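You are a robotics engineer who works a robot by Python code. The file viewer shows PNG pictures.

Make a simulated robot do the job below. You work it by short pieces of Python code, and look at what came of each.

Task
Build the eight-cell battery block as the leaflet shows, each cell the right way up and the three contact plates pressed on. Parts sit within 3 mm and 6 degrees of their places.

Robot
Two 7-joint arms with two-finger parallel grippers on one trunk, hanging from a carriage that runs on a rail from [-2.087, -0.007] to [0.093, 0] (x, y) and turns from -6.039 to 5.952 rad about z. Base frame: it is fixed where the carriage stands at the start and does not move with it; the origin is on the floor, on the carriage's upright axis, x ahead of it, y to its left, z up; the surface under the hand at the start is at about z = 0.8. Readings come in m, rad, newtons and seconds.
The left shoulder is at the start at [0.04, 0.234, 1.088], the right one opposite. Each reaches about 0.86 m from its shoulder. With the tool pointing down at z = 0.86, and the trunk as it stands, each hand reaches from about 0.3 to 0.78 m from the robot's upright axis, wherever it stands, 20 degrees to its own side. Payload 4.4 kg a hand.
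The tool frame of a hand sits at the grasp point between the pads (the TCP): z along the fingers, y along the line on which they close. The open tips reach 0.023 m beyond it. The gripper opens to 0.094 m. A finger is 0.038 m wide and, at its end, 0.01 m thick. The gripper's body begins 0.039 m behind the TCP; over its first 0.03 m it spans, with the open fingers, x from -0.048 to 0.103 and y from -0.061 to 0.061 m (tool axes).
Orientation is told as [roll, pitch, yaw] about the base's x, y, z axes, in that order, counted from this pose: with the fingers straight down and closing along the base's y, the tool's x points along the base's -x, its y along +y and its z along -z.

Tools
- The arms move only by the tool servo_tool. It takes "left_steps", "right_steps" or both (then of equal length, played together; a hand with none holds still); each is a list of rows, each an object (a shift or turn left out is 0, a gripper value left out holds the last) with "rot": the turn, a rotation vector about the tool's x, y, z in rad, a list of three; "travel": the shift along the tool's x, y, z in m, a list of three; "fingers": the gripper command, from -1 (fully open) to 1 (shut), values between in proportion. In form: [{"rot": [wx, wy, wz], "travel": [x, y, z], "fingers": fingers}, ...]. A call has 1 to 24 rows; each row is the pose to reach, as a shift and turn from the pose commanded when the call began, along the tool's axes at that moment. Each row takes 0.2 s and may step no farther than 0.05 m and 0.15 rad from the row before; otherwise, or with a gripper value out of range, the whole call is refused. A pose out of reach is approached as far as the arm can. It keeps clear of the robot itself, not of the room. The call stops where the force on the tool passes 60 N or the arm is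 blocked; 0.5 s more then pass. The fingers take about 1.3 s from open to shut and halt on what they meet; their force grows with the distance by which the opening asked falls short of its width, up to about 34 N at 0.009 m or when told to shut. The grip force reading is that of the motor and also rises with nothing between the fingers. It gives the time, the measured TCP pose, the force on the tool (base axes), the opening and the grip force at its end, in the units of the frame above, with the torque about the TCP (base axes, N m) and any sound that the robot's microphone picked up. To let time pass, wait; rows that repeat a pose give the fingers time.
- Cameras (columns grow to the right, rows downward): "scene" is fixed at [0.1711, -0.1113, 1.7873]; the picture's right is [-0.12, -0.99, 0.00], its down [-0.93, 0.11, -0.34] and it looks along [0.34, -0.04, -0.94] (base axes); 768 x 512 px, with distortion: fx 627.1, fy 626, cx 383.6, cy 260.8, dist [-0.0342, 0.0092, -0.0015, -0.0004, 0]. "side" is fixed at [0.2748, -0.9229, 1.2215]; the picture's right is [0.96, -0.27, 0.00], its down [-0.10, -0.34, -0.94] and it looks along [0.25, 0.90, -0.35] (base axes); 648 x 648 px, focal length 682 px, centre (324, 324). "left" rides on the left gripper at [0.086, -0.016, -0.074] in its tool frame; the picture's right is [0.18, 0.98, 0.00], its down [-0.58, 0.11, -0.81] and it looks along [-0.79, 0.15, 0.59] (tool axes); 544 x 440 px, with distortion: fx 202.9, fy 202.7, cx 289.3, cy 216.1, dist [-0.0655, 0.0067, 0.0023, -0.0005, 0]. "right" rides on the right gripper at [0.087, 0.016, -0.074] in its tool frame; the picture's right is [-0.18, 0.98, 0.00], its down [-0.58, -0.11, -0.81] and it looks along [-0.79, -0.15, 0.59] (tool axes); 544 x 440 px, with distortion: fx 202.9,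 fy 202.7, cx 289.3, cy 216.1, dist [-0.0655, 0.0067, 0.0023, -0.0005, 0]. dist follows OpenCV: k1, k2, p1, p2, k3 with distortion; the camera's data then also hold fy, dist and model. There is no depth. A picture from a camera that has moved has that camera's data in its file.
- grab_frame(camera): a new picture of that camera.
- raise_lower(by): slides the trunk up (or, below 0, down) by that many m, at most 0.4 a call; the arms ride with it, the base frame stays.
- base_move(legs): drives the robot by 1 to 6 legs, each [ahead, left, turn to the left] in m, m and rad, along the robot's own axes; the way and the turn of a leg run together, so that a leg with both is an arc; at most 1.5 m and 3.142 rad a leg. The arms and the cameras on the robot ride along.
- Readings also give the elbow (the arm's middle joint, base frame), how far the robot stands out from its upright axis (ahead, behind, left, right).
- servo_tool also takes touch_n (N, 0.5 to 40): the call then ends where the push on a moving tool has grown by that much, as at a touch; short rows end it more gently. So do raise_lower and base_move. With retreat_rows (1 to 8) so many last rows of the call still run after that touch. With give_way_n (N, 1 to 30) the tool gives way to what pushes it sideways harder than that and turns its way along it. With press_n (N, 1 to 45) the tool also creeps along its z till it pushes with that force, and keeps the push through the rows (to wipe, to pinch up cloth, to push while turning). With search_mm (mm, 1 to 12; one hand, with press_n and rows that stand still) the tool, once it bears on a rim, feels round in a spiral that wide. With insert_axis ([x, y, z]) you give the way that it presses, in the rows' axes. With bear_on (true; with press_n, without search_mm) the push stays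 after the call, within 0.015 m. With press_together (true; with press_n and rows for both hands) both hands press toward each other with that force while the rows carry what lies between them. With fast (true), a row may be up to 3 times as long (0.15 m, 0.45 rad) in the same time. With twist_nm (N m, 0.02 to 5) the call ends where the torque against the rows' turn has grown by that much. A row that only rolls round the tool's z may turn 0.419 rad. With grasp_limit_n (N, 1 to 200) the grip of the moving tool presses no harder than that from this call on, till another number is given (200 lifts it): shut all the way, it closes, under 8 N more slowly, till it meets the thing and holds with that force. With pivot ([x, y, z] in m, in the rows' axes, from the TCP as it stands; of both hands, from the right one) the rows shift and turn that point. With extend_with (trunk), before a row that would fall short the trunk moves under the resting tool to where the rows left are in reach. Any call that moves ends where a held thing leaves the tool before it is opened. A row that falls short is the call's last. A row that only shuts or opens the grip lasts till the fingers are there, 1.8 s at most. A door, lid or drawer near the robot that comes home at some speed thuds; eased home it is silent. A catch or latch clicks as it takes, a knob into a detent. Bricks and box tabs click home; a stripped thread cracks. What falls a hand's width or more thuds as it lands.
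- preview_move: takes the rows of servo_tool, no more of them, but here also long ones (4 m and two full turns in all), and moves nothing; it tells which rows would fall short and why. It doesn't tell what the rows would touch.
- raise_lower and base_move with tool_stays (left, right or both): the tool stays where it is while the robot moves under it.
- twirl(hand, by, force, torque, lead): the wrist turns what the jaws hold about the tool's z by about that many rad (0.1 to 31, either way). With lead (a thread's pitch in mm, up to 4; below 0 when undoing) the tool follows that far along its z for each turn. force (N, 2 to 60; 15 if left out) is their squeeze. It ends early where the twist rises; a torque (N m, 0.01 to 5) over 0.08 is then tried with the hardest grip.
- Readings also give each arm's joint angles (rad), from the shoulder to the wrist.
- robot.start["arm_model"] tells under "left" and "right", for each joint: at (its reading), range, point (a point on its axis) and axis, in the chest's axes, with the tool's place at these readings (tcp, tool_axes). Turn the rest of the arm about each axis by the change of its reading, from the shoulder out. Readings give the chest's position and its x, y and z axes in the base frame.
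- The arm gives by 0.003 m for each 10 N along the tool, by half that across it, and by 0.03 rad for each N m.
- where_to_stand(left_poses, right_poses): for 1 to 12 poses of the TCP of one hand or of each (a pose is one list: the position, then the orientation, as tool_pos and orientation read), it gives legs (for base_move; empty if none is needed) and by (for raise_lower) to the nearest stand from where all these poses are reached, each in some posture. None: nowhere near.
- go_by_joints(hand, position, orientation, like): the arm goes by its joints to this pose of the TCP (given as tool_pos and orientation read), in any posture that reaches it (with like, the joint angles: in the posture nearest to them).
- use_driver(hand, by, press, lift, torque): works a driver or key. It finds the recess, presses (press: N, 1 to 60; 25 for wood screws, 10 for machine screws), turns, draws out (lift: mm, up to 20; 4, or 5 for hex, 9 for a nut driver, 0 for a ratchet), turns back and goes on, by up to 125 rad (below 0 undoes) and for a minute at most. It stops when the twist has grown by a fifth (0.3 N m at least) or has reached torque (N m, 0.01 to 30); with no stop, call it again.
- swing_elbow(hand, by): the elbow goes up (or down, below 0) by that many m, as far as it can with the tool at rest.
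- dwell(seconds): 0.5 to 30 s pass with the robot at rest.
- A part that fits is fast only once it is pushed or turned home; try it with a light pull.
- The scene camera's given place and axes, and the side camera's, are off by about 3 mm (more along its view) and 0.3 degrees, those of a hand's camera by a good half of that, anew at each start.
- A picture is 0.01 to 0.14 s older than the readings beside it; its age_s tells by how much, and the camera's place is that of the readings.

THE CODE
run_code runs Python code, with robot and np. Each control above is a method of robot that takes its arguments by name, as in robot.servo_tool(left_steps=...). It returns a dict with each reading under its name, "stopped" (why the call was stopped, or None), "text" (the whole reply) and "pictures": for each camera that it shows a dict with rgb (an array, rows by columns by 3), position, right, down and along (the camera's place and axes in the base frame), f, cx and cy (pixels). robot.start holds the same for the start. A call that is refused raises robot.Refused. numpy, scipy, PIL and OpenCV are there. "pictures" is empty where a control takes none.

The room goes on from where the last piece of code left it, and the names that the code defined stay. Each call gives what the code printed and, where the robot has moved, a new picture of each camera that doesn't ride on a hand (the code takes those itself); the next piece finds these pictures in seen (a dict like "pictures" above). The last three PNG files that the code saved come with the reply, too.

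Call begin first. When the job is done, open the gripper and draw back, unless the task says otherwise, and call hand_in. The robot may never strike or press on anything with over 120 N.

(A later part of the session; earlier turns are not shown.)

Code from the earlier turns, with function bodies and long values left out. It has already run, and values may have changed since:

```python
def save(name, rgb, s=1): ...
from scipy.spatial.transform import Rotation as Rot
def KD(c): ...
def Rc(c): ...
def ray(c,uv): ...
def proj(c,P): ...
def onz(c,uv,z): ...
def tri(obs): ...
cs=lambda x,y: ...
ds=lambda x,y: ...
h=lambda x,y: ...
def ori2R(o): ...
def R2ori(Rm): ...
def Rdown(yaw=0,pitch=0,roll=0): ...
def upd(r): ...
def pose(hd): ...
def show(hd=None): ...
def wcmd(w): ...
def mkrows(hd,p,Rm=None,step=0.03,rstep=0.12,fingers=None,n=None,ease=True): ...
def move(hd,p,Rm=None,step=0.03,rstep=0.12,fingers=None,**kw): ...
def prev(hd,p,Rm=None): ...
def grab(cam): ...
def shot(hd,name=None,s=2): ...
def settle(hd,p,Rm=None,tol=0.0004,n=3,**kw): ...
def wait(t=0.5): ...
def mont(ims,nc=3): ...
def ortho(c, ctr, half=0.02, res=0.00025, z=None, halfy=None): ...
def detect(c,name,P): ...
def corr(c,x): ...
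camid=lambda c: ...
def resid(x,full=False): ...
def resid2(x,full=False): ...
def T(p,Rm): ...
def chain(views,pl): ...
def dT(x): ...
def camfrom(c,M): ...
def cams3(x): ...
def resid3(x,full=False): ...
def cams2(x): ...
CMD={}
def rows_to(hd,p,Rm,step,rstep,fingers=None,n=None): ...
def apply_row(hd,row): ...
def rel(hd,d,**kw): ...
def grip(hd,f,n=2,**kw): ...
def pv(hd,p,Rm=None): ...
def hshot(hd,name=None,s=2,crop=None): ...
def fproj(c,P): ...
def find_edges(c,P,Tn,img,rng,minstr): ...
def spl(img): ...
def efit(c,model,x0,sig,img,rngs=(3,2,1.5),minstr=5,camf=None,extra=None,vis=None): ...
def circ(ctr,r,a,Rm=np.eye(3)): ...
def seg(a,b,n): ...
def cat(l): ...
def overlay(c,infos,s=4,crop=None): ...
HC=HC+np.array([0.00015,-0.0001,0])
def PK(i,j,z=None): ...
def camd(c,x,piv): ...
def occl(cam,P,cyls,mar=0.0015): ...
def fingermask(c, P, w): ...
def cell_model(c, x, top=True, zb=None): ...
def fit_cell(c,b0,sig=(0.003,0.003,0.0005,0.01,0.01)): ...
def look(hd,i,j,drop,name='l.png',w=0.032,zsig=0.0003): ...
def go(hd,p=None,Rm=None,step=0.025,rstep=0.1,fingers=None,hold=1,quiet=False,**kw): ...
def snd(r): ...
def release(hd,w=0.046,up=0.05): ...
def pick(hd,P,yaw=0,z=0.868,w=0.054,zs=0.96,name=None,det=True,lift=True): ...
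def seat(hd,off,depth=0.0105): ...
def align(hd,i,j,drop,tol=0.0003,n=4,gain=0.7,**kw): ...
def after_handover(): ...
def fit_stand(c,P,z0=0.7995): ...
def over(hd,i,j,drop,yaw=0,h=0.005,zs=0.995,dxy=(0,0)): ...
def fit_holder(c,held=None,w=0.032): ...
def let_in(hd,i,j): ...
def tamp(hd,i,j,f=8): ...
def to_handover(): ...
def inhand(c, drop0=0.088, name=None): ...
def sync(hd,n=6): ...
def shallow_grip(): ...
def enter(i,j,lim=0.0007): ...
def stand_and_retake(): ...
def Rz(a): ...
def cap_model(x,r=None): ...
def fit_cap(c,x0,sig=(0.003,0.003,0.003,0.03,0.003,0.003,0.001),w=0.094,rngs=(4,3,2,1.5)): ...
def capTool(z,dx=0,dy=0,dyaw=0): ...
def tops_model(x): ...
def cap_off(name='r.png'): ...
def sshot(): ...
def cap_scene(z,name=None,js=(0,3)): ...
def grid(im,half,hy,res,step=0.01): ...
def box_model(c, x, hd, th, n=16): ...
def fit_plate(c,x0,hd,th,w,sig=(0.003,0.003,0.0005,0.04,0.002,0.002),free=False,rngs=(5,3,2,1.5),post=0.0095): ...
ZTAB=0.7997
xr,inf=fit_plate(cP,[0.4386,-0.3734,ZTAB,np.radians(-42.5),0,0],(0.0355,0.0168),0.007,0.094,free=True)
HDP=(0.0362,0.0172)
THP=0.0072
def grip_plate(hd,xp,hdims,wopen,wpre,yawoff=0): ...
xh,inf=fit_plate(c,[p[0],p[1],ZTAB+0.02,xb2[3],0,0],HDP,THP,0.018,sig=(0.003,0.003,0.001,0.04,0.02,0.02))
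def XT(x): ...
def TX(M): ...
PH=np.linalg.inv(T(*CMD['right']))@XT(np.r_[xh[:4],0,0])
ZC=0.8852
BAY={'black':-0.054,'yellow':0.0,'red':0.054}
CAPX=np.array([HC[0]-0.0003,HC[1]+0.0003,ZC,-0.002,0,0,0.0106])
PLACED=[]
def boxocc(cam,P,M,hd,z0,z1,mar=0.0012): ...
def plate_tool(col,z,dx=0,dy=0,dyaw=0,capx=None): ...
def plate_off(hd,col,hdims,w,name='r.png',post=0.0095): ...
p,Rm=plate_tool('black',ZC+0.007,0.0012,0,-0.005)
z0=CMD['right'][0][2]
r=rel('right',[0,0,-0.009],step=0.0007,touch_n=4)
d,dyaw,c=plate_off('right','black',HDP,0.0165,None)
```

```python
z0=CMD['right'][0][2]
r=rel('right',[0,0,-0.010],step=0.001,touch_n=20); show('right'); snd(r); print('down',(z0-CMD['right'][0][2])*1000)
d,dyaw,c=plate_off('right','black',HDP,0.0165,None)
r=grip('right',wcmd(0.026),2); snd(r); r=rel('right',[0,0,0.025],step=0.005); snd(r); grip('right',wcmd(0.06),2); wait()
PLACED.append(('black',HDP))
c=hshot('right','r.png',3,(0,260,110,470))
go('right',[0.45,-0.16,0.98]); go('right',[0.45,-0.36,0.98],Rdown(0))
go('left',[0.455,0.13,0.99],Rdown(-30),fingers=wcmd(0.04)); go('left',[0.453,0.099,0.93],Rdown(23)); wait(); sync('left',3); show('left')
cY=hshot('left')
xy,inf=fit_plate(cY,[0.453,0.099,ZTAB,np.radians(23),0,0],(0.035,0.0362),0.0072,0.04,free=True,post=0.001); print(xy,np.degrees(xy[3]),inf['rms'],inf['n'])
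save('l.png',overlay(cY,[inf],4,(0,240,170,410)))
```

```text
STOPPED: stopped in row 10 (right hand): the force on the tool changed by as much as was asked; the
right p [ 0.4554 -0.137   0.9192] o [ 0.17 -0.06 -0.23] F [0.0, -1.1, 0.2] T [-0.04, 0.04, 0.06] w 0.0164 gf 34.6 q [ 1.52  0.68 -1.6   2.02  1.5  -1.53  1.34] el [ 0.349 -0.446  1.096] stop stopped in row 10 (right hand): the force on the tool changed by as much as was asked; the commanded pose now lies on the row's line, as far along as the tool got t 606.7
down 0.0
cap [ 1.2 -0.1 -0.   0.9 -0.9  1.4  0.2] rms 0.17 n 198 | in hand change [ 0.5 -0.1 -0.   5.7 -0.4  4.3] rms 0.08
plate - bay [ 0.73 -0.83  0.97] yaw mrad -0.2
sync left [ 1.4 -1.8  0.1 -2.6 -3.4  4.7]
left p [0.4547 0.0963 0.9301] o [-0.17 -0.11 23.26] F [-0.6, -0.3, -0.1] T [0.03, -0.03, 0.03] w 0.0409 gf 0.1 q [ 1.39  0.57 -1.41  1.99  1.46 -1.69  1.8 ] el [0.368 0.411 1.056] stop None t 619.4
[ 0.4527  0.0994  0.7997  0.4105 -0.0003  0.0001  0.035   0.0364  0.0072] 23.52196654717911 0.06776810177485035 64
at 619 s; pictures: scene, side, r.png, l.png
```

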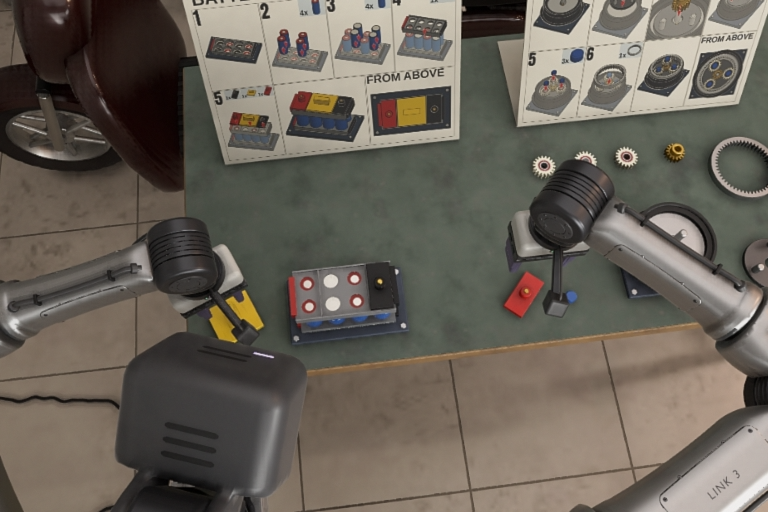

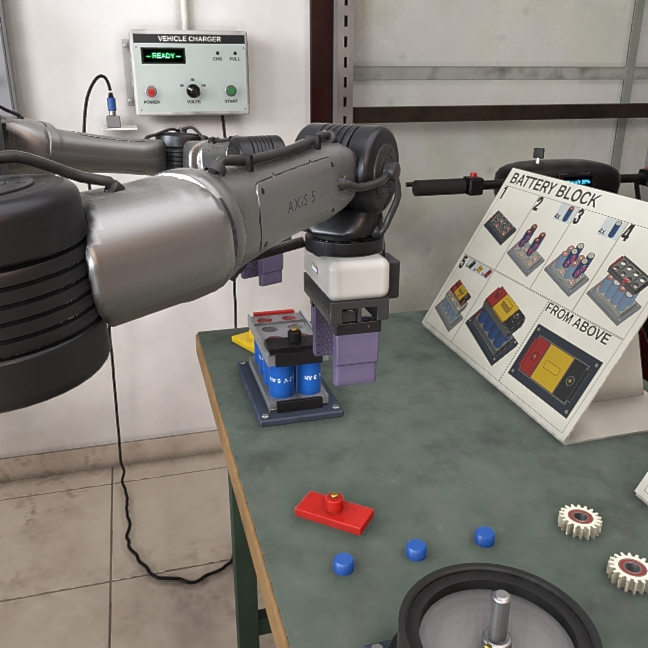

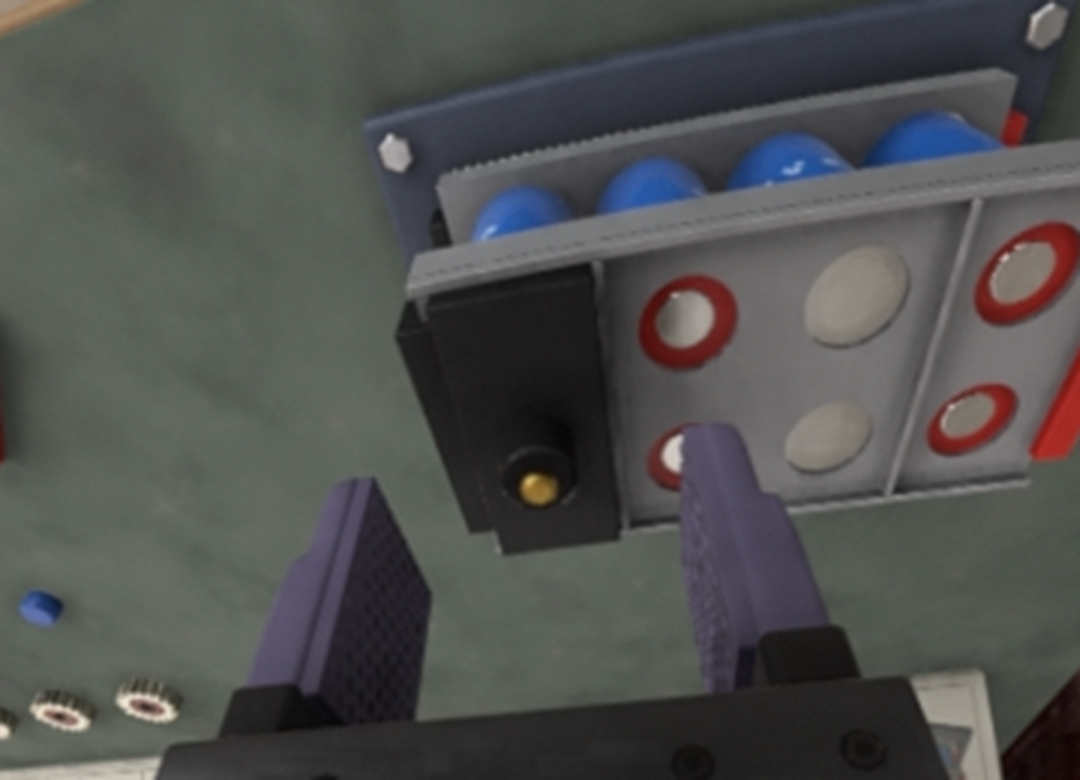

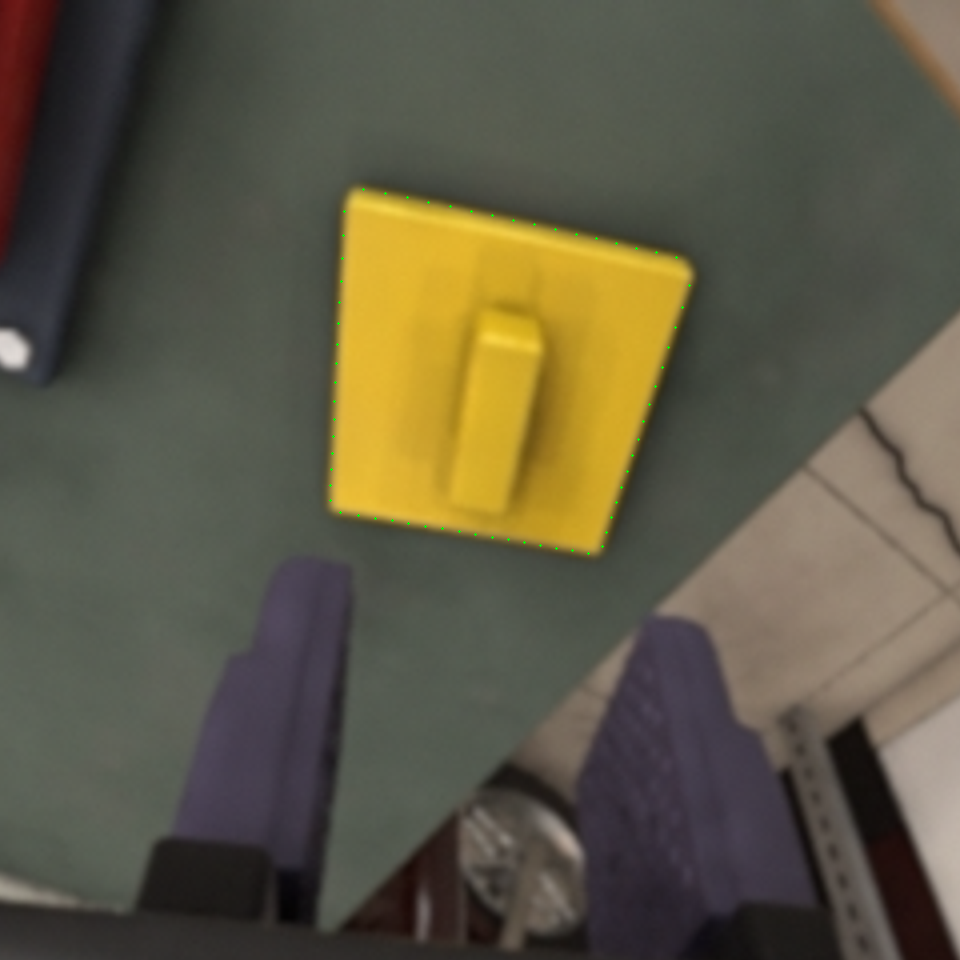

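```python
HDY=(0.035,0.0363)
go('left',[xy[0],xy[1],0.86],Rdown(np.degrees(xy[3])),step=0.015,touch_n=4); wait()
c=hshot('left'); xy2,inf=fit_plate(c,xy[:6],HDY,THP,0.04,post=0.001); print(xy2,np.degrees(xy2[3]),inf['rms'],inf['n'])
zc=grip_plate('left',xy2,HDY,0.026,0.018)
c=hshot('left'); p=CMD['left'][0]
xh,inf=fit_plate(c,[p[0],p[1],ZTAB+0.02,xy2[3],0,0],HDY,THP,0.012,sig=(0.003,0.003,0.001,0.04,0.02,0.02),post=0.001); print(np.round((xh-np.r_[p,xy2[3],0,0])*1000,1),inf['rms'],inf['n'])
save('l.png',overlay(c,[inf],4,(20,260,170,410)))
```

```text
[ 0.4521  0.0994  0.8012  0.4143 -0.0001 -0.0007] 23.740218503896077 0.04713354457869917 43
STOPPED: stopped in row 9 (left hand): the force on the tool changed by as much as was asked; the c
left p [0.4541 0.0995 0.8322] o [-0.06 -0.17 23.78] F [0.0, 0.4, 0.7] T [0.02, 0.04, -0.03] w 0.0263 gf 0.1 q [ 1.24  0.57 -1.52  1.94  1.27 -1.55  1.77] el [0.354 0.414 1.008] stop stopped in row 9 (left hand): the force on the tool changed by as much as was asked; the commanded pose now lies on the row's line, as far along as the tool got t 627.7
left p [0.4527 0.0999 0.833 ] o [-0.06 -0.17 23.78] F [0.3, 0.7, -0.1] T [-0.02, 0.01, 0.01] w 0.013 gf 33.9 q [ 1.24  0.57 -1.51  1.94  1.27 -1.56  1.78] el [0.353 0.409 1.008] stop None t 630.1
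left p [0.4513 0.0988 0.8522] o [-0.06 -0.17 23.78] F [-0.2, -0.1, -0.9] T [-0.01, 0.01, -0.01] w 0.013 gf 34.0 q [ 1.27  0.58 -1.49  1.96  1.3  -1.58  1.78] el [0.356 0.413 1.017] stop None t 631.9
[  0.6   0.4 -33.   -3.6  -4.1  -3.3] 0.0446813656312731 43
at 632 s; pictures: scene, side, l.png
```

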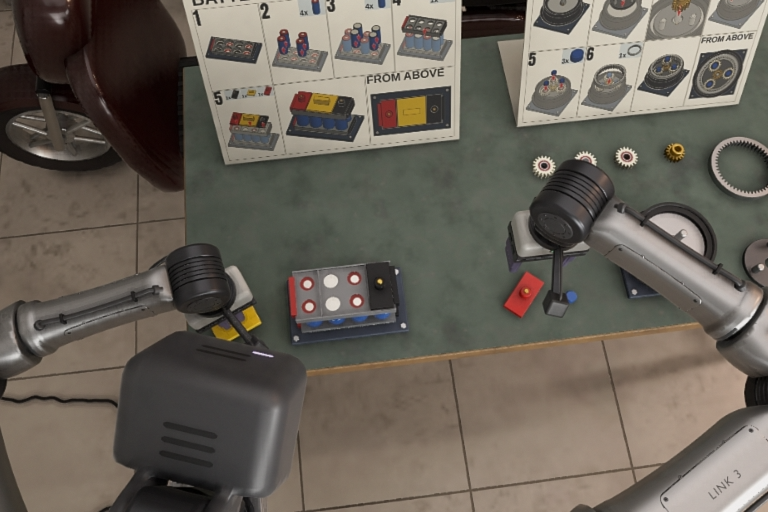

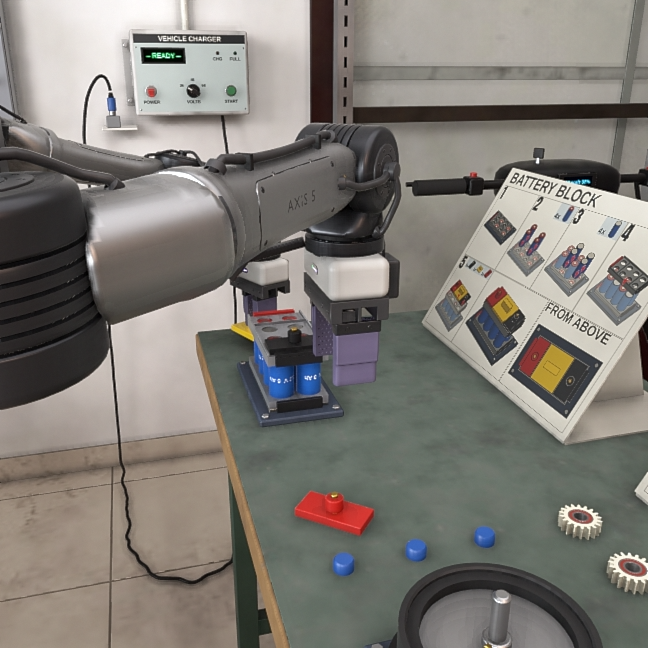

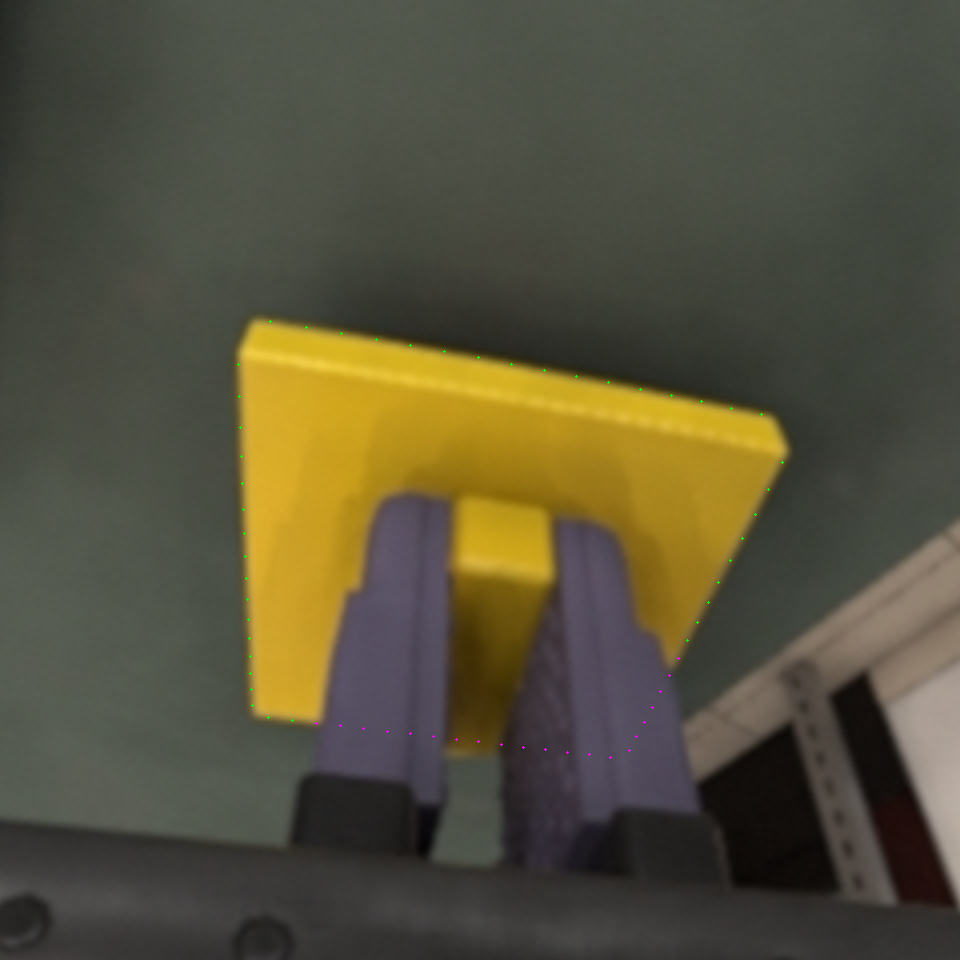

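```python
PH=np.linalg.inv(T(*CMD['left']))@XT(np.r_[xh[:3],xh[3]+np.pi/2,0,0]); HDY2=(0.0363,0.035)
go('left',[*CMD['left'][0][:2],0.975],step=0.015)
p,Rm=plate_tool('yellow',0.942); print(p,np.degrees(R2ori(Rm)))
go('left',[0.453,0.06,0.975],Rdown(-35)); go('left',p+[0,0.03,0],Rm); go('left',p,Rm,step=0.015)
p,Rm=plate_tool('yellow',0.917); go('left',p,Rm,step=0.01,touch_n=3); wait()
d,dyaw,c=plate_off('left','yellow',HDY2,0.013,'a.png',post=0.001)
p,Rm=plate_tool('yellow',ZC+0.012,-d[0],-d[1],-dyaw); go('left',p,Rm,step=0.005,touch_n=3); wait(); show('left')
corr1=np.array([-d[0],-d[1],-dyaw])
d,dyaw,c=plate_off('left','yellow',HDY2,0.013,'l.png',post=0.001)
```

```text
[ 0.4531 -0.0824  0.975 ] [  0.       0.     -89.9108]
cap [-0.5 -0.9  0.   3.2  1.4 -1.8  0.2] rms 0.13 n 90 | in hand change [-0.1 -0.2 -0.2  0.7 -1.5  1.6] rms 0.10
plate - bay [ 0.38  0.67 31.53] yaw mrad -2.5
left p [ 0.4538 -0.084   0.9301] o [ -0.29  -0.06 -90.07] F [0.0, -0.7, -1.1] T [-0.03, 0.01, 0.01] w 0.013 gf 33.9 q [ 1.43  0.1  -1.48  1.65  1.44 -1.66 -0.04] el [0.413 0.242 1.068] stop None t 643.7
cap [-0.8 -0.4  0.4  6.9  0.1 -2.   0.2] rms 0.10 n 72 | in hand change [-0.2 -0.   0.1  1.5 -3.1  2.5] rms 0.11
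plate - bay [ 0.17 -0.27 11.67] yaw mrad -3.0
at 644 s; pictures: scene, side, a.png, l.png
```

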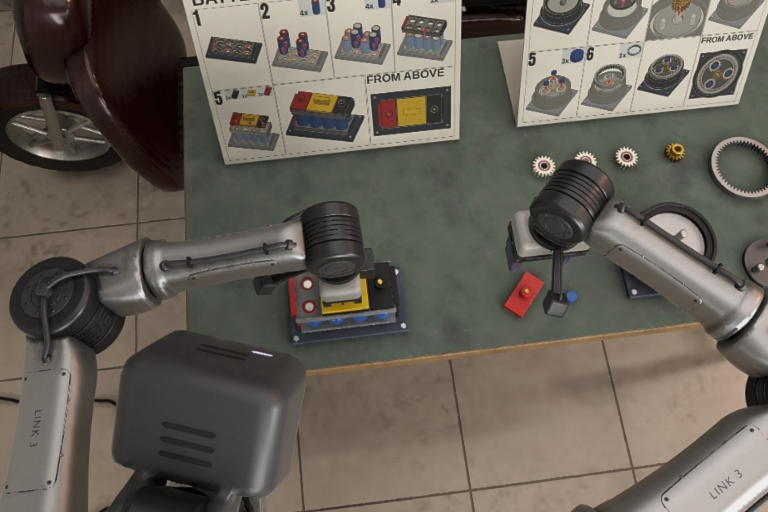

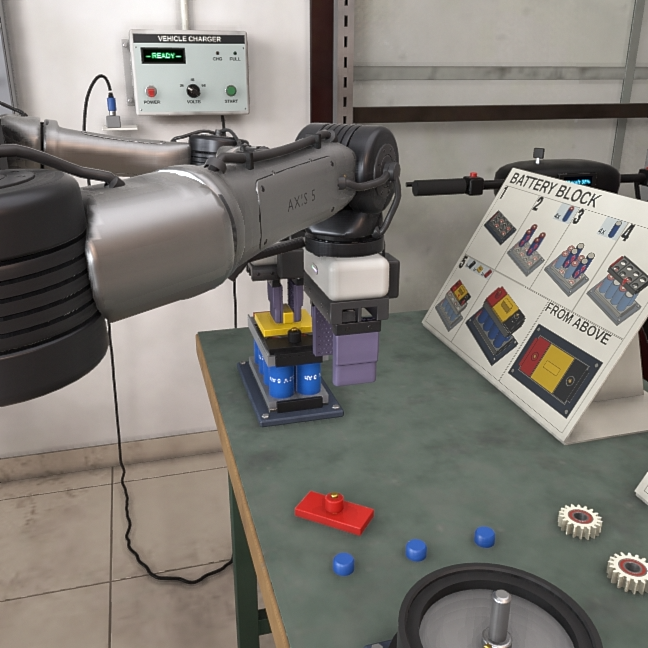

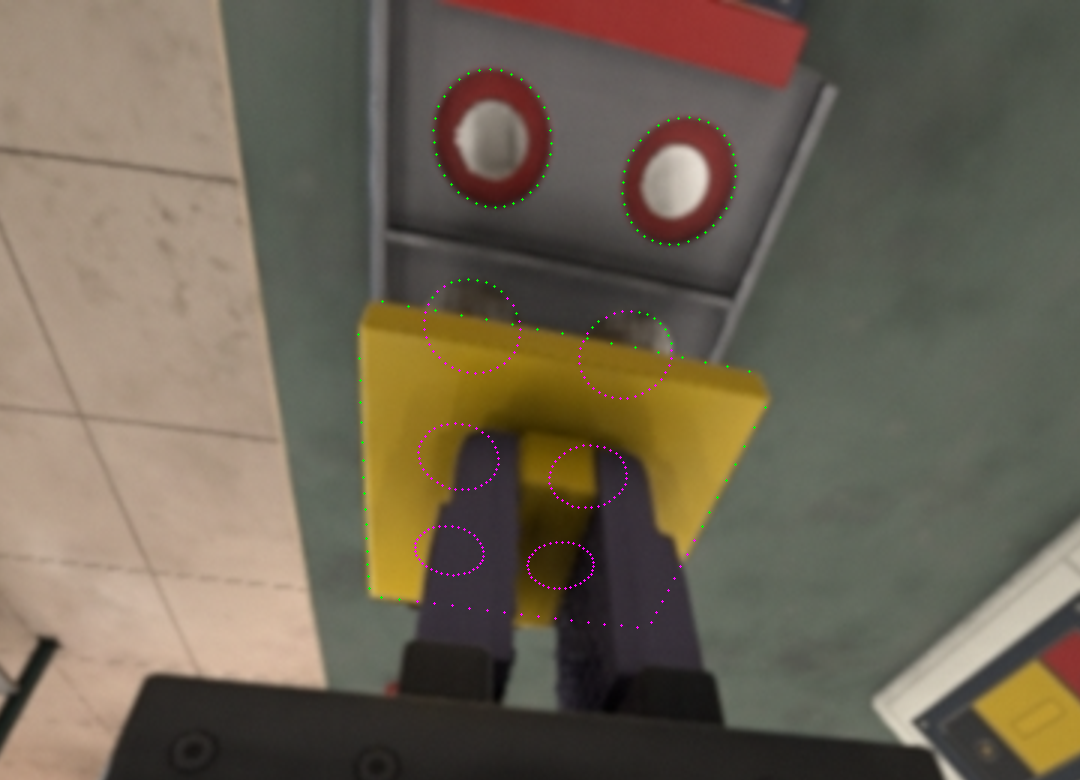

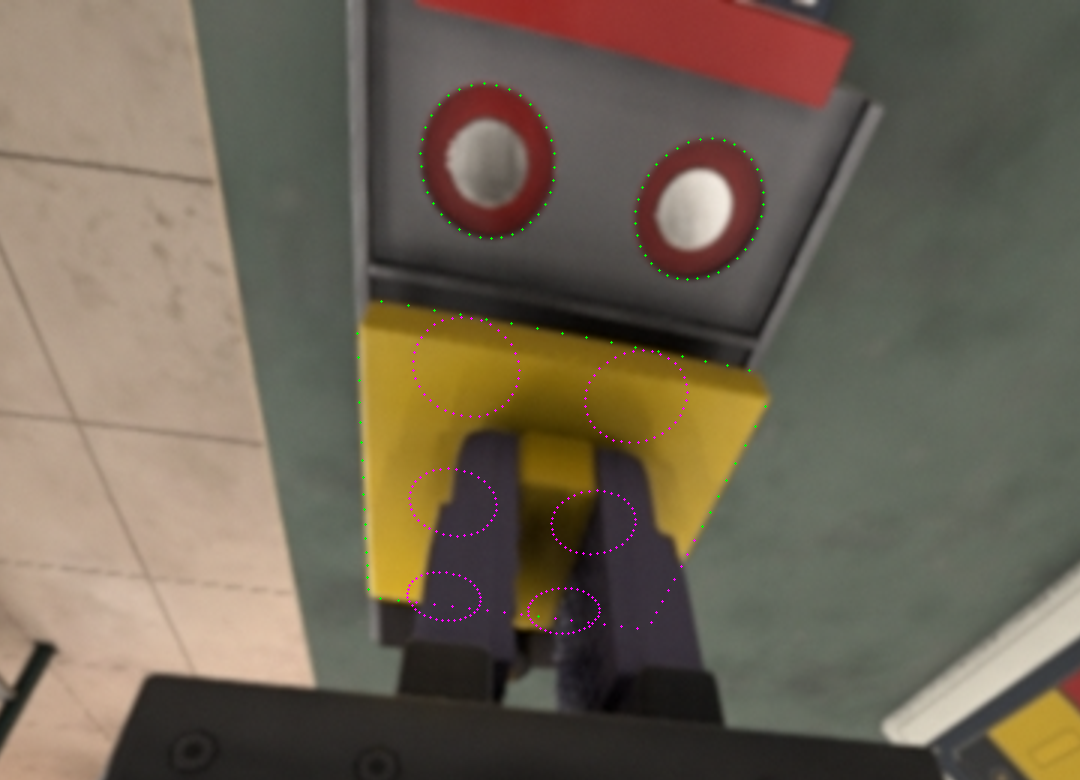

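```python
p,Rm=plate_tool('yellow',ZC+0.007,corr1[0]-0.0001,corr1[1]+0.0002,corr1[2]+0.002); r=go('left',p,Rm,step=0.002,touch_n=3); wait()
d,dyaw,c=plate_off('left','yellow',HDY2,0.013,None,post=0.001)
if np.linalg.norm(d[:2])<0.0008:
    z0=CMD['left'][0][2]
    r=rel('left',[0,0,-0.011],step=0.0007,touch_n=4); show('left'); snd(r); print('down',(z0-CMD['left'][0][2])*1000)
    d,dyaw,c=plate_off('left','yellow',HDY2,0.013,None,post=0.001)
save('l.png',c['rgb'][50:250,200:400],5)
```

```text
cap [-0.8 -0.6  0.1  8.5 -0.  -1.6  0.2] rms 0.13 n 72 | in hand change [-0.2 -0.1 -0.1  0.9 -3.9  3.9] rms 0.09
plate - bay [0.15 0.07 6.89] yaw mrad -3.2
STOPPED: stopped in row 10 (left hand): the force on the tool changed by as much as was asked; the 
left p [ 0.4532 -0.0812  0.9196] o [ -0.17  -0.06 -90.07] F [-0.5, -0.2, 0.5] T [0.03, -0.04, 0.0] w 0.013 gf 34.1 q [ 1.42  0.1  -1.49  1.65  1.43 -1.65 -0.04] el [0.414 0.241 1.059] stop stopped in row 10 (left hand): the force on the tool changed by as much as was asked; the commanded pose now lies on the row's line, as far along as the tool got t 648.1
SOUND heard: snap
down 5.598046364492348
cap [-0.4 -0.6  0.   7.4 -0.1 -0.8  0.2] rms 0.08 n 72 | in hand change [-0.1  0.9 -0.1  1.6 -2.5  2.3] rms 0.08
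plate - bay [-0.15  1.02  1.23] yaw mrad -1.3
at 648 s; pictures: scene, side, l.png
```

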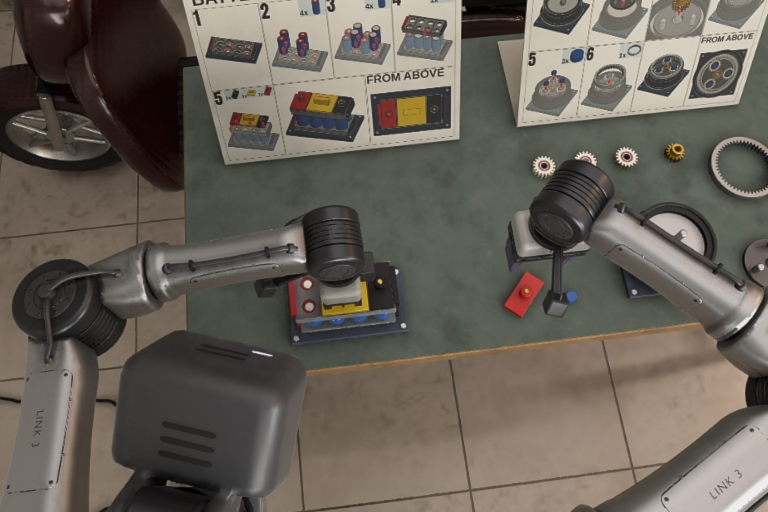

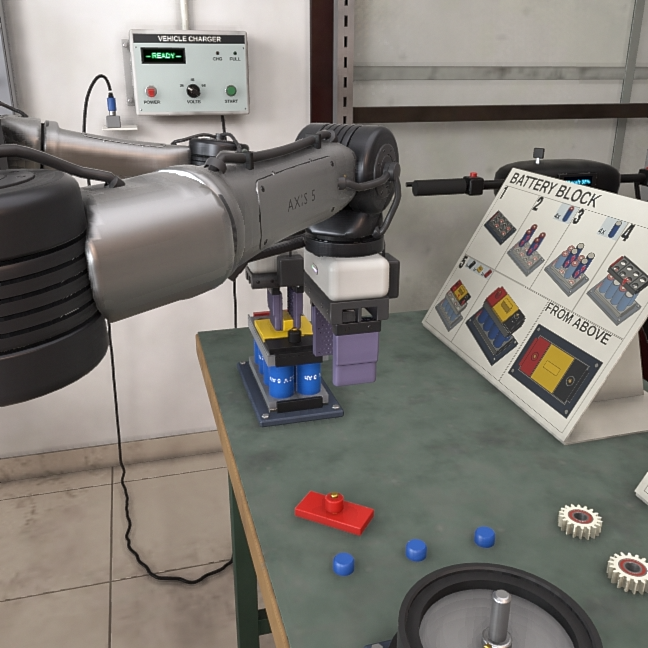

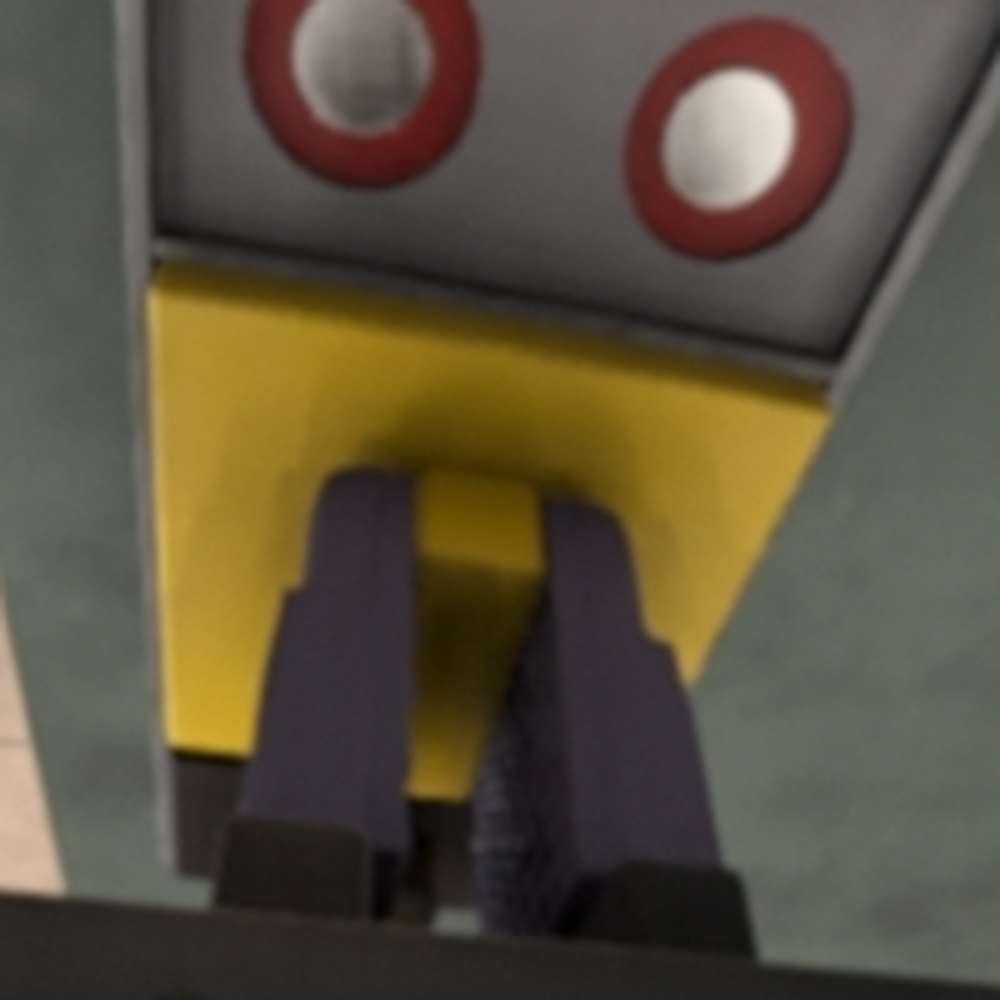

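```python
z0=CMD['left'][0][2]
r=rel('left',[0,0,-0.010],step=0.001,touch_n=20); show('left'); snd(r); print('down',(z0-CMD['left'][0][2])*1000)
d,dyaw,c=plate_off('left','yellow',HDY2,0.013,None,post=0.001)
r=grip('left',wcmd(0.026),2); snd(r); r=rel('left',[0,0,0.03],step=0.005); snd(r); grip('left',-1,2); rel('left',[0,0,0.03])
PLACED.append(('yellow',HDY2))
go('left',[0.453,0.18,1.0],Rdown(-45))
go('right',[xr[0],xr[1],0.94],Rdown(np.degrees(xr[3])),fingers=wcmd(0.04)); go('right',[xr[0],xr[1],0.90]); wait(); sync('right',3)
go('right',[xr[0],xr[1],0.858],Rdown(np.degrees(xr[3])),step=0.015,touch_n=4); wait()
c=hshot('right'); xr2,inf=fit_plate(c,xr[:6],HDP,THP,0.04); print(xr2,np.degrees(xr2[3]),inf['rms'],inf['n'])
zc=grip_plate('right',xr2,HDP,0.027,0.022)
c=hshot('right'); p=CMD['right'][0]
xh,inf=fit_plate(c,[p[0],p[1],p[2]-0.0328,xr2[3],0,0],HDP,THP,0.018,sig=(0.003,0.003,0.0007,0.04,0.02,0.02)); print(np.round((xh-np.r_[p,xr2[3],0,0])*1000,1),inf['rms'],inf['n'])
save('r.png',overlay(c,[inf],4,(20,260,160,400)))
```

```text
STOPPED: stopped in row 11 (left hand): the force on the tool changed by as much as was asked; the 
left p [ 0.4517 -0.0824  0.9195] o [ -0.17  -0.06 -90.01] F [0.1, -0.9, 0.4] T [0.02, -0.06, 0.02] w 0.013 gf 34.0 q [ 1.42  0.1  -1.49  1.66  1.42 -1.65 -0.03] el [0.412 0.243 1.06 ] stop stopped in row 11 (left hand): the force on the tool changed by as much as was asked; the commanded pose now lies on the row's line, as far along as the tool got t 650.9
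down 0.09999999999998899
cap [-0.4 -0.6 -0.   8.  -0.1 -0.9  0.2] rms 0.12 n 72 | in hand change [-0.1  0.9 -0.2  1.2 -2.2  1.7] rms 0.10
plate - bay [-0.18  1.03  1.19] yaw mrad -2.3
sync right [-1.8  0.5 -0.4  0.9  1.1 -4.5]
[ 0.4386 -0.3752  0.8006 -0.733  -0.0004 -0.    ] -41.9960462316265 0.1590357804879039 48
STOPPED: stopped in row 8 (right hand): the force on the tool changed by as much as was asked; the 
right p [ 0.4392 -0.375   0.8312] o [ -0.06   0.06 -42.28] F [0.4, 0.0, 0.3] T [0.04, 0.03, -0.03] w 0.0265 gf 0.0 q [ 1.33  1.22 -1.64  1.97  1.38 -1.33  1.52] el [ 0.194 -0.575  1.075] stop stopped in row 8 (right hand): the force on the tool changed by as much as was asked; the commanded pose now lies on the row's line, as far along as the tool got t 669.0
right p [ 0.4391 -0.3762  0.8327] o [ -0.06   0.06 -42.28] F [-0.3, 0.6, -0.3] T [-0.02, 0.01, 0.03] w 0.0166 gf 33.9 q [ 1.33  1.22 -1.64  1.97  1.38 -1.34  1.52] el [ 0.194 -0.575  1.078] stop None t 671.4
right p [ 0.4394 -0.3759  0.8529] o [ -0.06   0.06 -42.28] F [0.2, -0.2, -0.2] T [-0.03, 0.0, -0.01] w 0.0166 gf 33.8 q [ 1.36  1.23 -1.61  1.99  1.4  -1.38  1.52] el [ 0.194 -0.575  1.083] stop None t 673.3
[ -2.3   1.8 -32.2   6.7 -14.9   2.5] 0.08206722637592051 31
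at 673 s; pictures: scene, side, r.png
```

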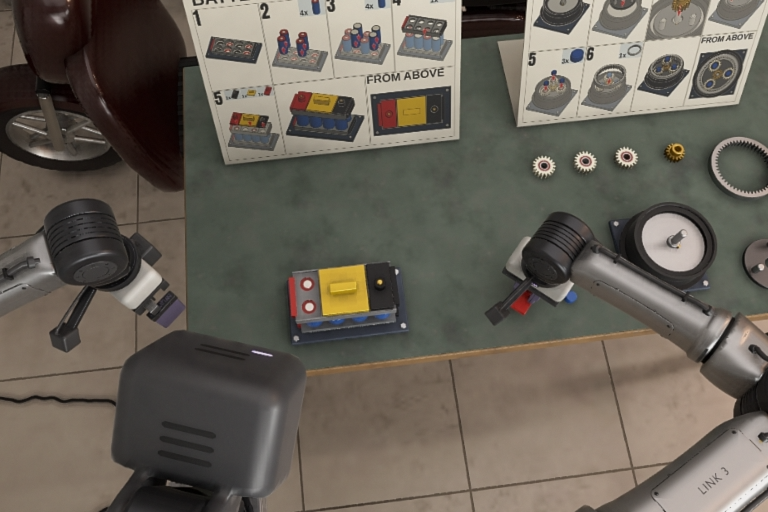

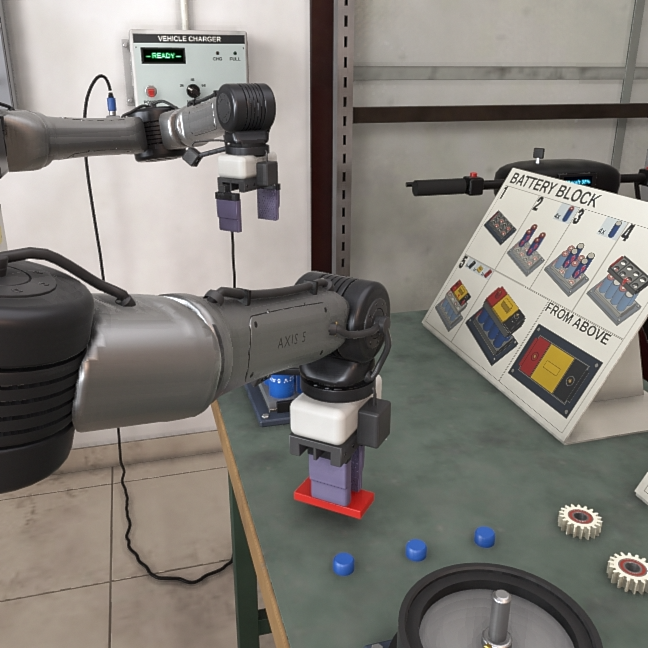

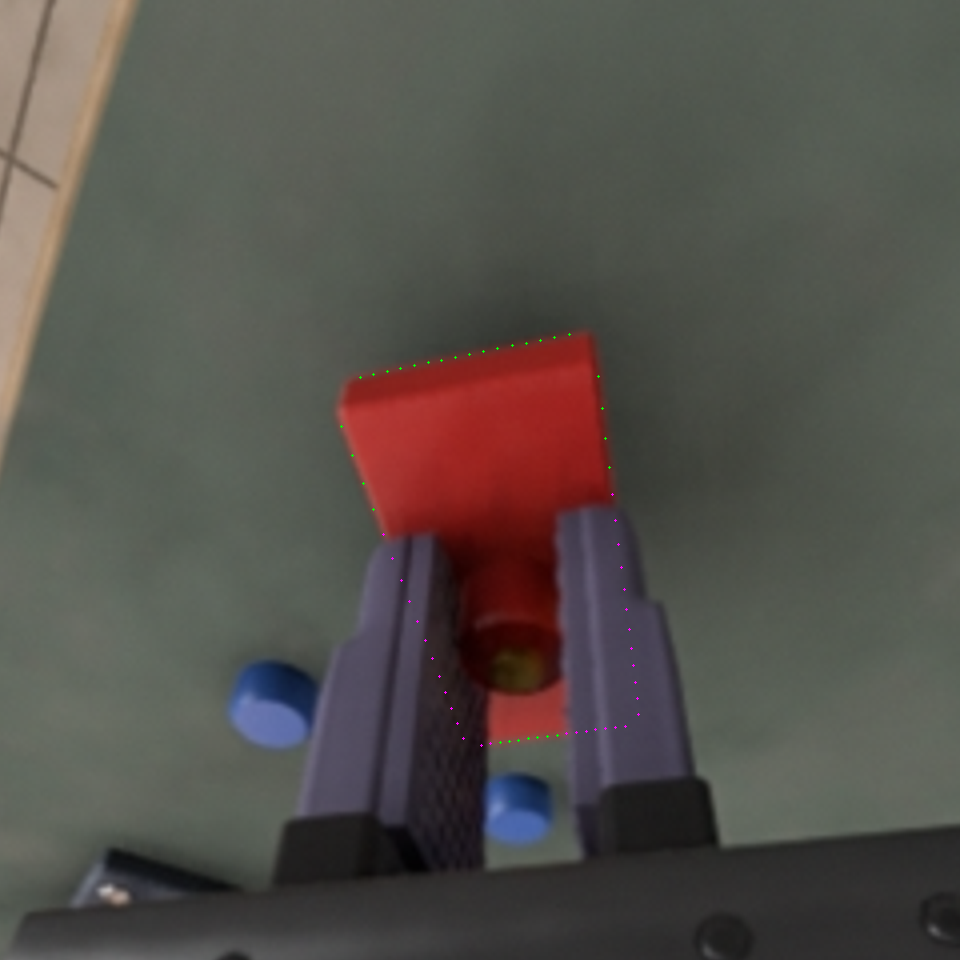

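```python
PH=np.linalg.inv(T(*CMD['right']))@XT(np.r_[xh[:4],0,0])
go('right',[*CMD['right'][0][:2],0.975],step=0.02)
p,Rm=plate_tool('red',0.942); go('right',[0.453,-0.2,0.975],Rm); go('right',p+[0,0.05,0],Rm,step=0.02)
p,Rm=plate_tool('red',0.91); go('right',p+[0,0.05,0],Rm,step=0.01,touch_n=3); wait(); show('right')
cref=hshot('right'); Mp=cref['cmd']@PH
def vis(cam,P): return fingermask(cref,P,0.0165)&boxocc(cam,P,Mp,HDP,0,0.008)&(P[:,1]>HC[1]+0.036)
xk,inf=efit(cref,cap_model,CAPX,(0.002,0.002,0.0008,0.01,0.003,0.003,0.0002),spl(cref['rgb']),rngs=(4,3,2,1.5),vis=vis,minstr=6); print(np.round((xk-CAPX)*1000,1),inf['rms'],inf['n'])
SEGS=[([0.0363,-0.03,0.0078],[0.0363,0.03,0.0078],0),([-0.033,0.035,0.0078],[0.033,0.035,0.0078],1),([-0.0367,-0.03,0.004],[-0.0367,0.03,0.004],0),
      ([-0.039,-0.02,-0.011],[-0.039,0.07,-0.011],0),([-0.027,0.081,0.004],[0.027,0.081,0.004],1),([-0.027,0.0725,0.004],[0.027,0.0725,0.004],1),([-0.033,-0.035,0.0078],[0.033,-0.035,0.0078],1)]
def seg_model(x,offs,idx=None):
    M=XT(x); l=[]
    for k,((a,b,ax),o) in enumerate(zip(SEGS,offs)):
        if idx is not None and k not in idx: continue
        e=np.eye(3)[ax]*o; l.append(seg(M[:3,3]+M[:3,:3]@(np.array(a)+e),M[:3,3]+M[:3,:3]@(np.array(b)+e),20))
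    return cat(l)
vis2=lambda cam,P: fingermask(cref,P,0.0165)&boxocc(cam,P,Mp,HDP,0,0.008)
OFFS,inf2=efit(cref,lambda o:seg_model(xk,o),np.zeros(len(SEGS)),[0.001]*len(SEGS),spl(cref['rgb']),rngs=(2,1.5),vis=vis2,minstr=6); print(OFFS*1000,inf2['rms'])
save('a.png',overlay(cref,[inf,inf2],3,(0,260,40,400)))
p,Rm=plate_tool('red',0.91); go('right',p,Rm,step=0.012); wait()
d,dyaw,c=plate_off('right','red',HDP,0.0165,'r.png')
```

```text
right p [0.4562 0.0218 0.9418] o [ 0.06 -0.17 -0.46] F [-0.1, 0.5, -0.2] T [0.02, -0.02, -0.02] w 0.0166 gf 33.9 q [ 1.46  0.26 -1.48  1.79  1.48 -1.65  1.52] el [ 0.409 -0.299  1.082] stop None t 682.6
[-1.1 -1.  -0.1 -0.7 -0.4  0.3  0.2] 0.06392737149637562 57
[ 0.3373 -1.5283  0.1987 -0.6652  0.      0.284  -1.1039] 0.09269298549553998
cap [-0.1 -0.9  0.   0.5  0.   0.   0. ] rms 0.06 n 7 | in hand change [ 0.1  0.  -0.4 -0.8  0.4  0.2] rms 0.12
plate - bay [ 0.22  0.87 24.42] yaw mrad -1.3
at 685 s; pictures: scene, side, a.png, r.png
```

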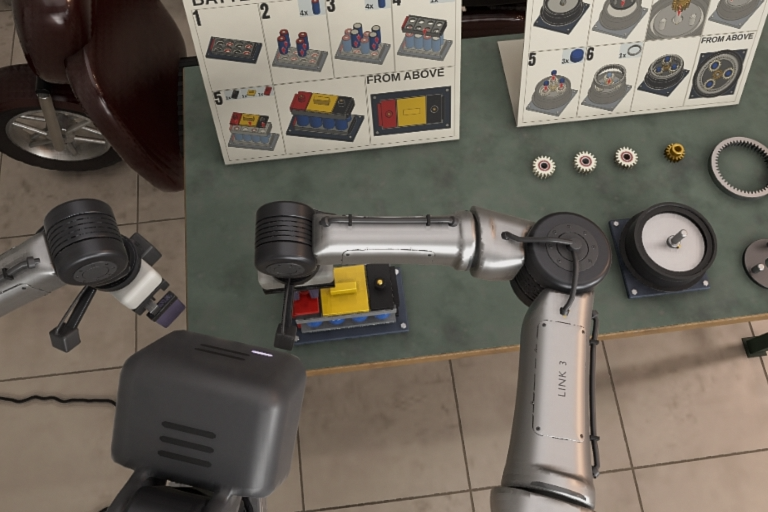

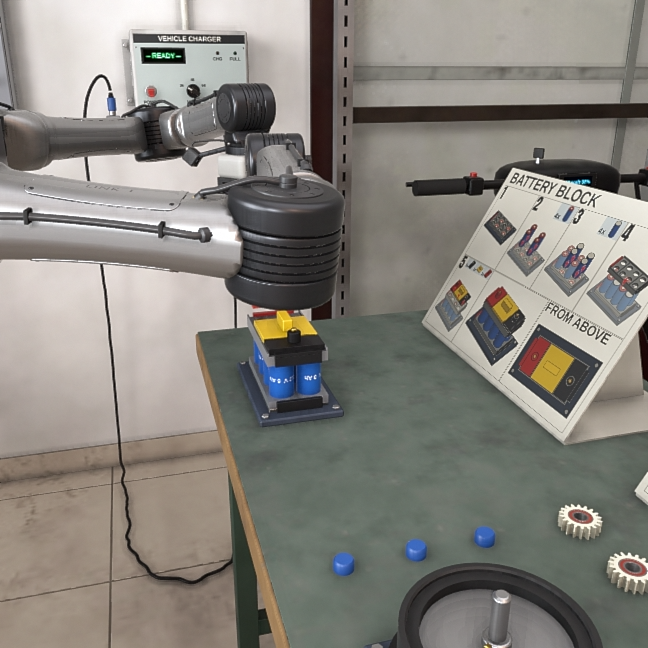

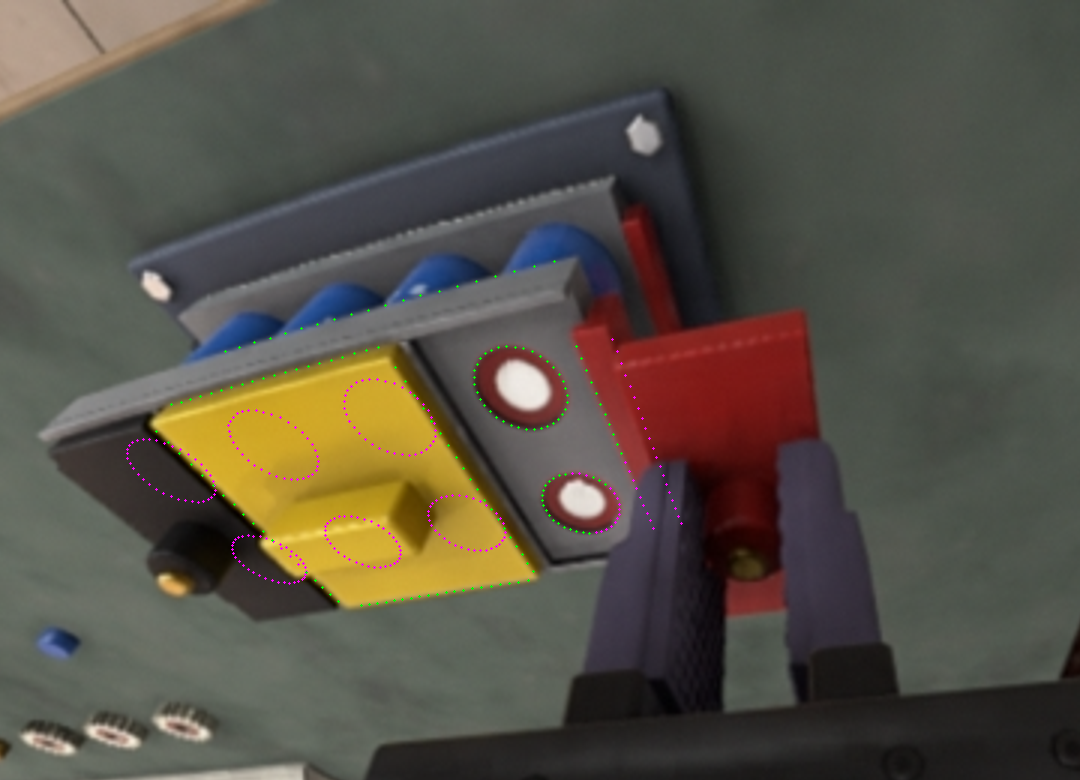

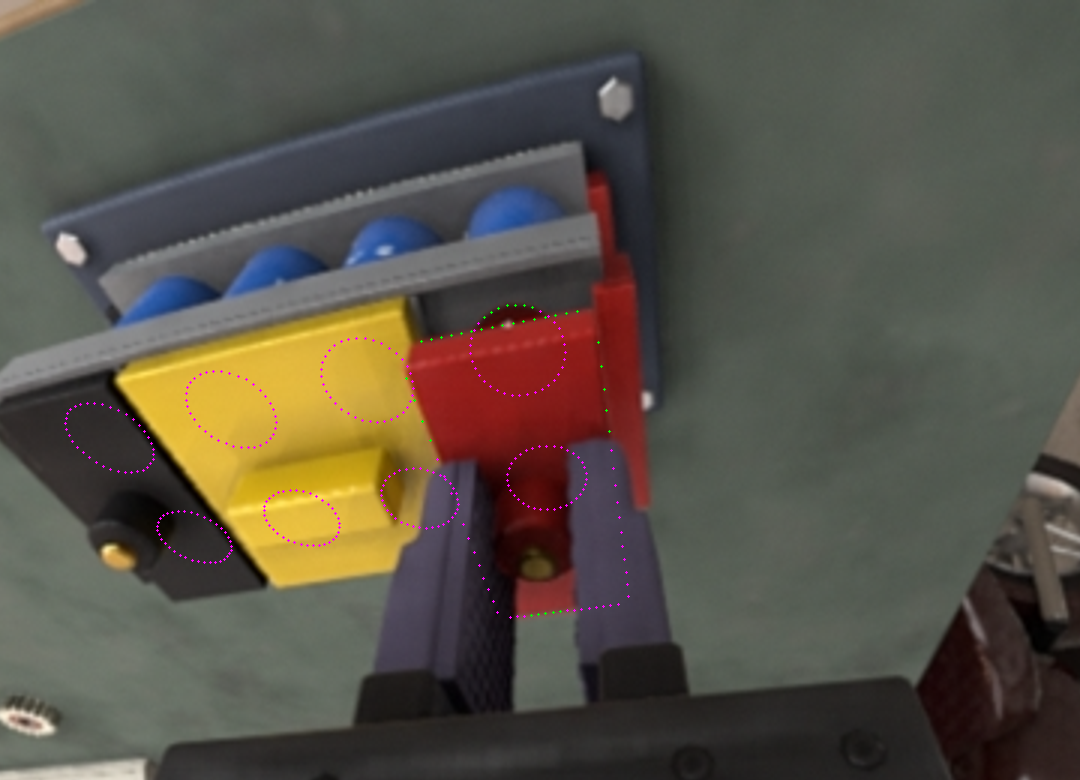

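```python
def red_off(name=None,idx=(0,2,3,4,6),c=None,learn=False):
    global OFFS
    c=hshot('right') if c is None else c; Mp=c['cmd']@PH
    vis=lambda cam,P: fingermask(c,P,0.0165)&boxocc(cam,P,Mp,HDP,0,0.008)&boxocc(cam,P,T([xk[0],xk[1],ZC+0.008],np.eye(3)),(0.007,0.02),0.001,0.013)
    x,inf=efit(c,lambda x:seg_model(x,OFFS,idx),xk[:6],(0.002,0.002,0.001,0.01,0.002,0.002),spl(c['rgb']),rngs=(3,2,1.5),vis=vis,minstr=6)
    if learn:
        o,i2=efit(c,lambda o:seg_model(x,[0,0,0,0,o[0],0,0],(4,)),[0],[0.002],spl(c['rgb']),rngs=(3,2,1.5),vis=vis,minstr=6); OFFS[4]=o[0]; print('tab',o*1000)
    d=Mp[:3,3]-(x[:3]+Rz(x[3])@[0,0.054,0]); dyaw=TX(Mp)[3]-x[3]
    print('cap',np.round((x-CAPX[:6])*1000,1),'rms %.2f n %d'%(inf['rms'],inf['n']),'plate - bay',np.round(d*1000,2),'yaw %.1f'%(dyaw*1000))
    if name: save(name,overlay(c,[inf],4,(40,240,90,370)))
    return d,dyaw
d,dyaw=red_off(idx=(0,2,3,6),c=c,learn=True)
cr=np.array([-0.0005,-0.0009,0.0])
p,Rm=plate_tool('red',ZC+0.011,*cr); r=go('right',p,Rm,step=0.004,touch_n=3); wait()
d,dyaw=red_off('r.png')
```

```text
tab [-0.8846]
cap [ 0.6 -0.4 -1.2 -0.9 -0.6 -0.5] rms 0.09 n 69 plate - bay [-0.6   0.4  26.02] yaw 0.9
cap [-1.3  0.3 -2.3 -1.2 -0.6  0.4] rms 0.13 n 76 plate - bay [ 0.74 -1.25 13.27] yaw 1.2
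at 686 s; pictures: scene, side, r.png
```

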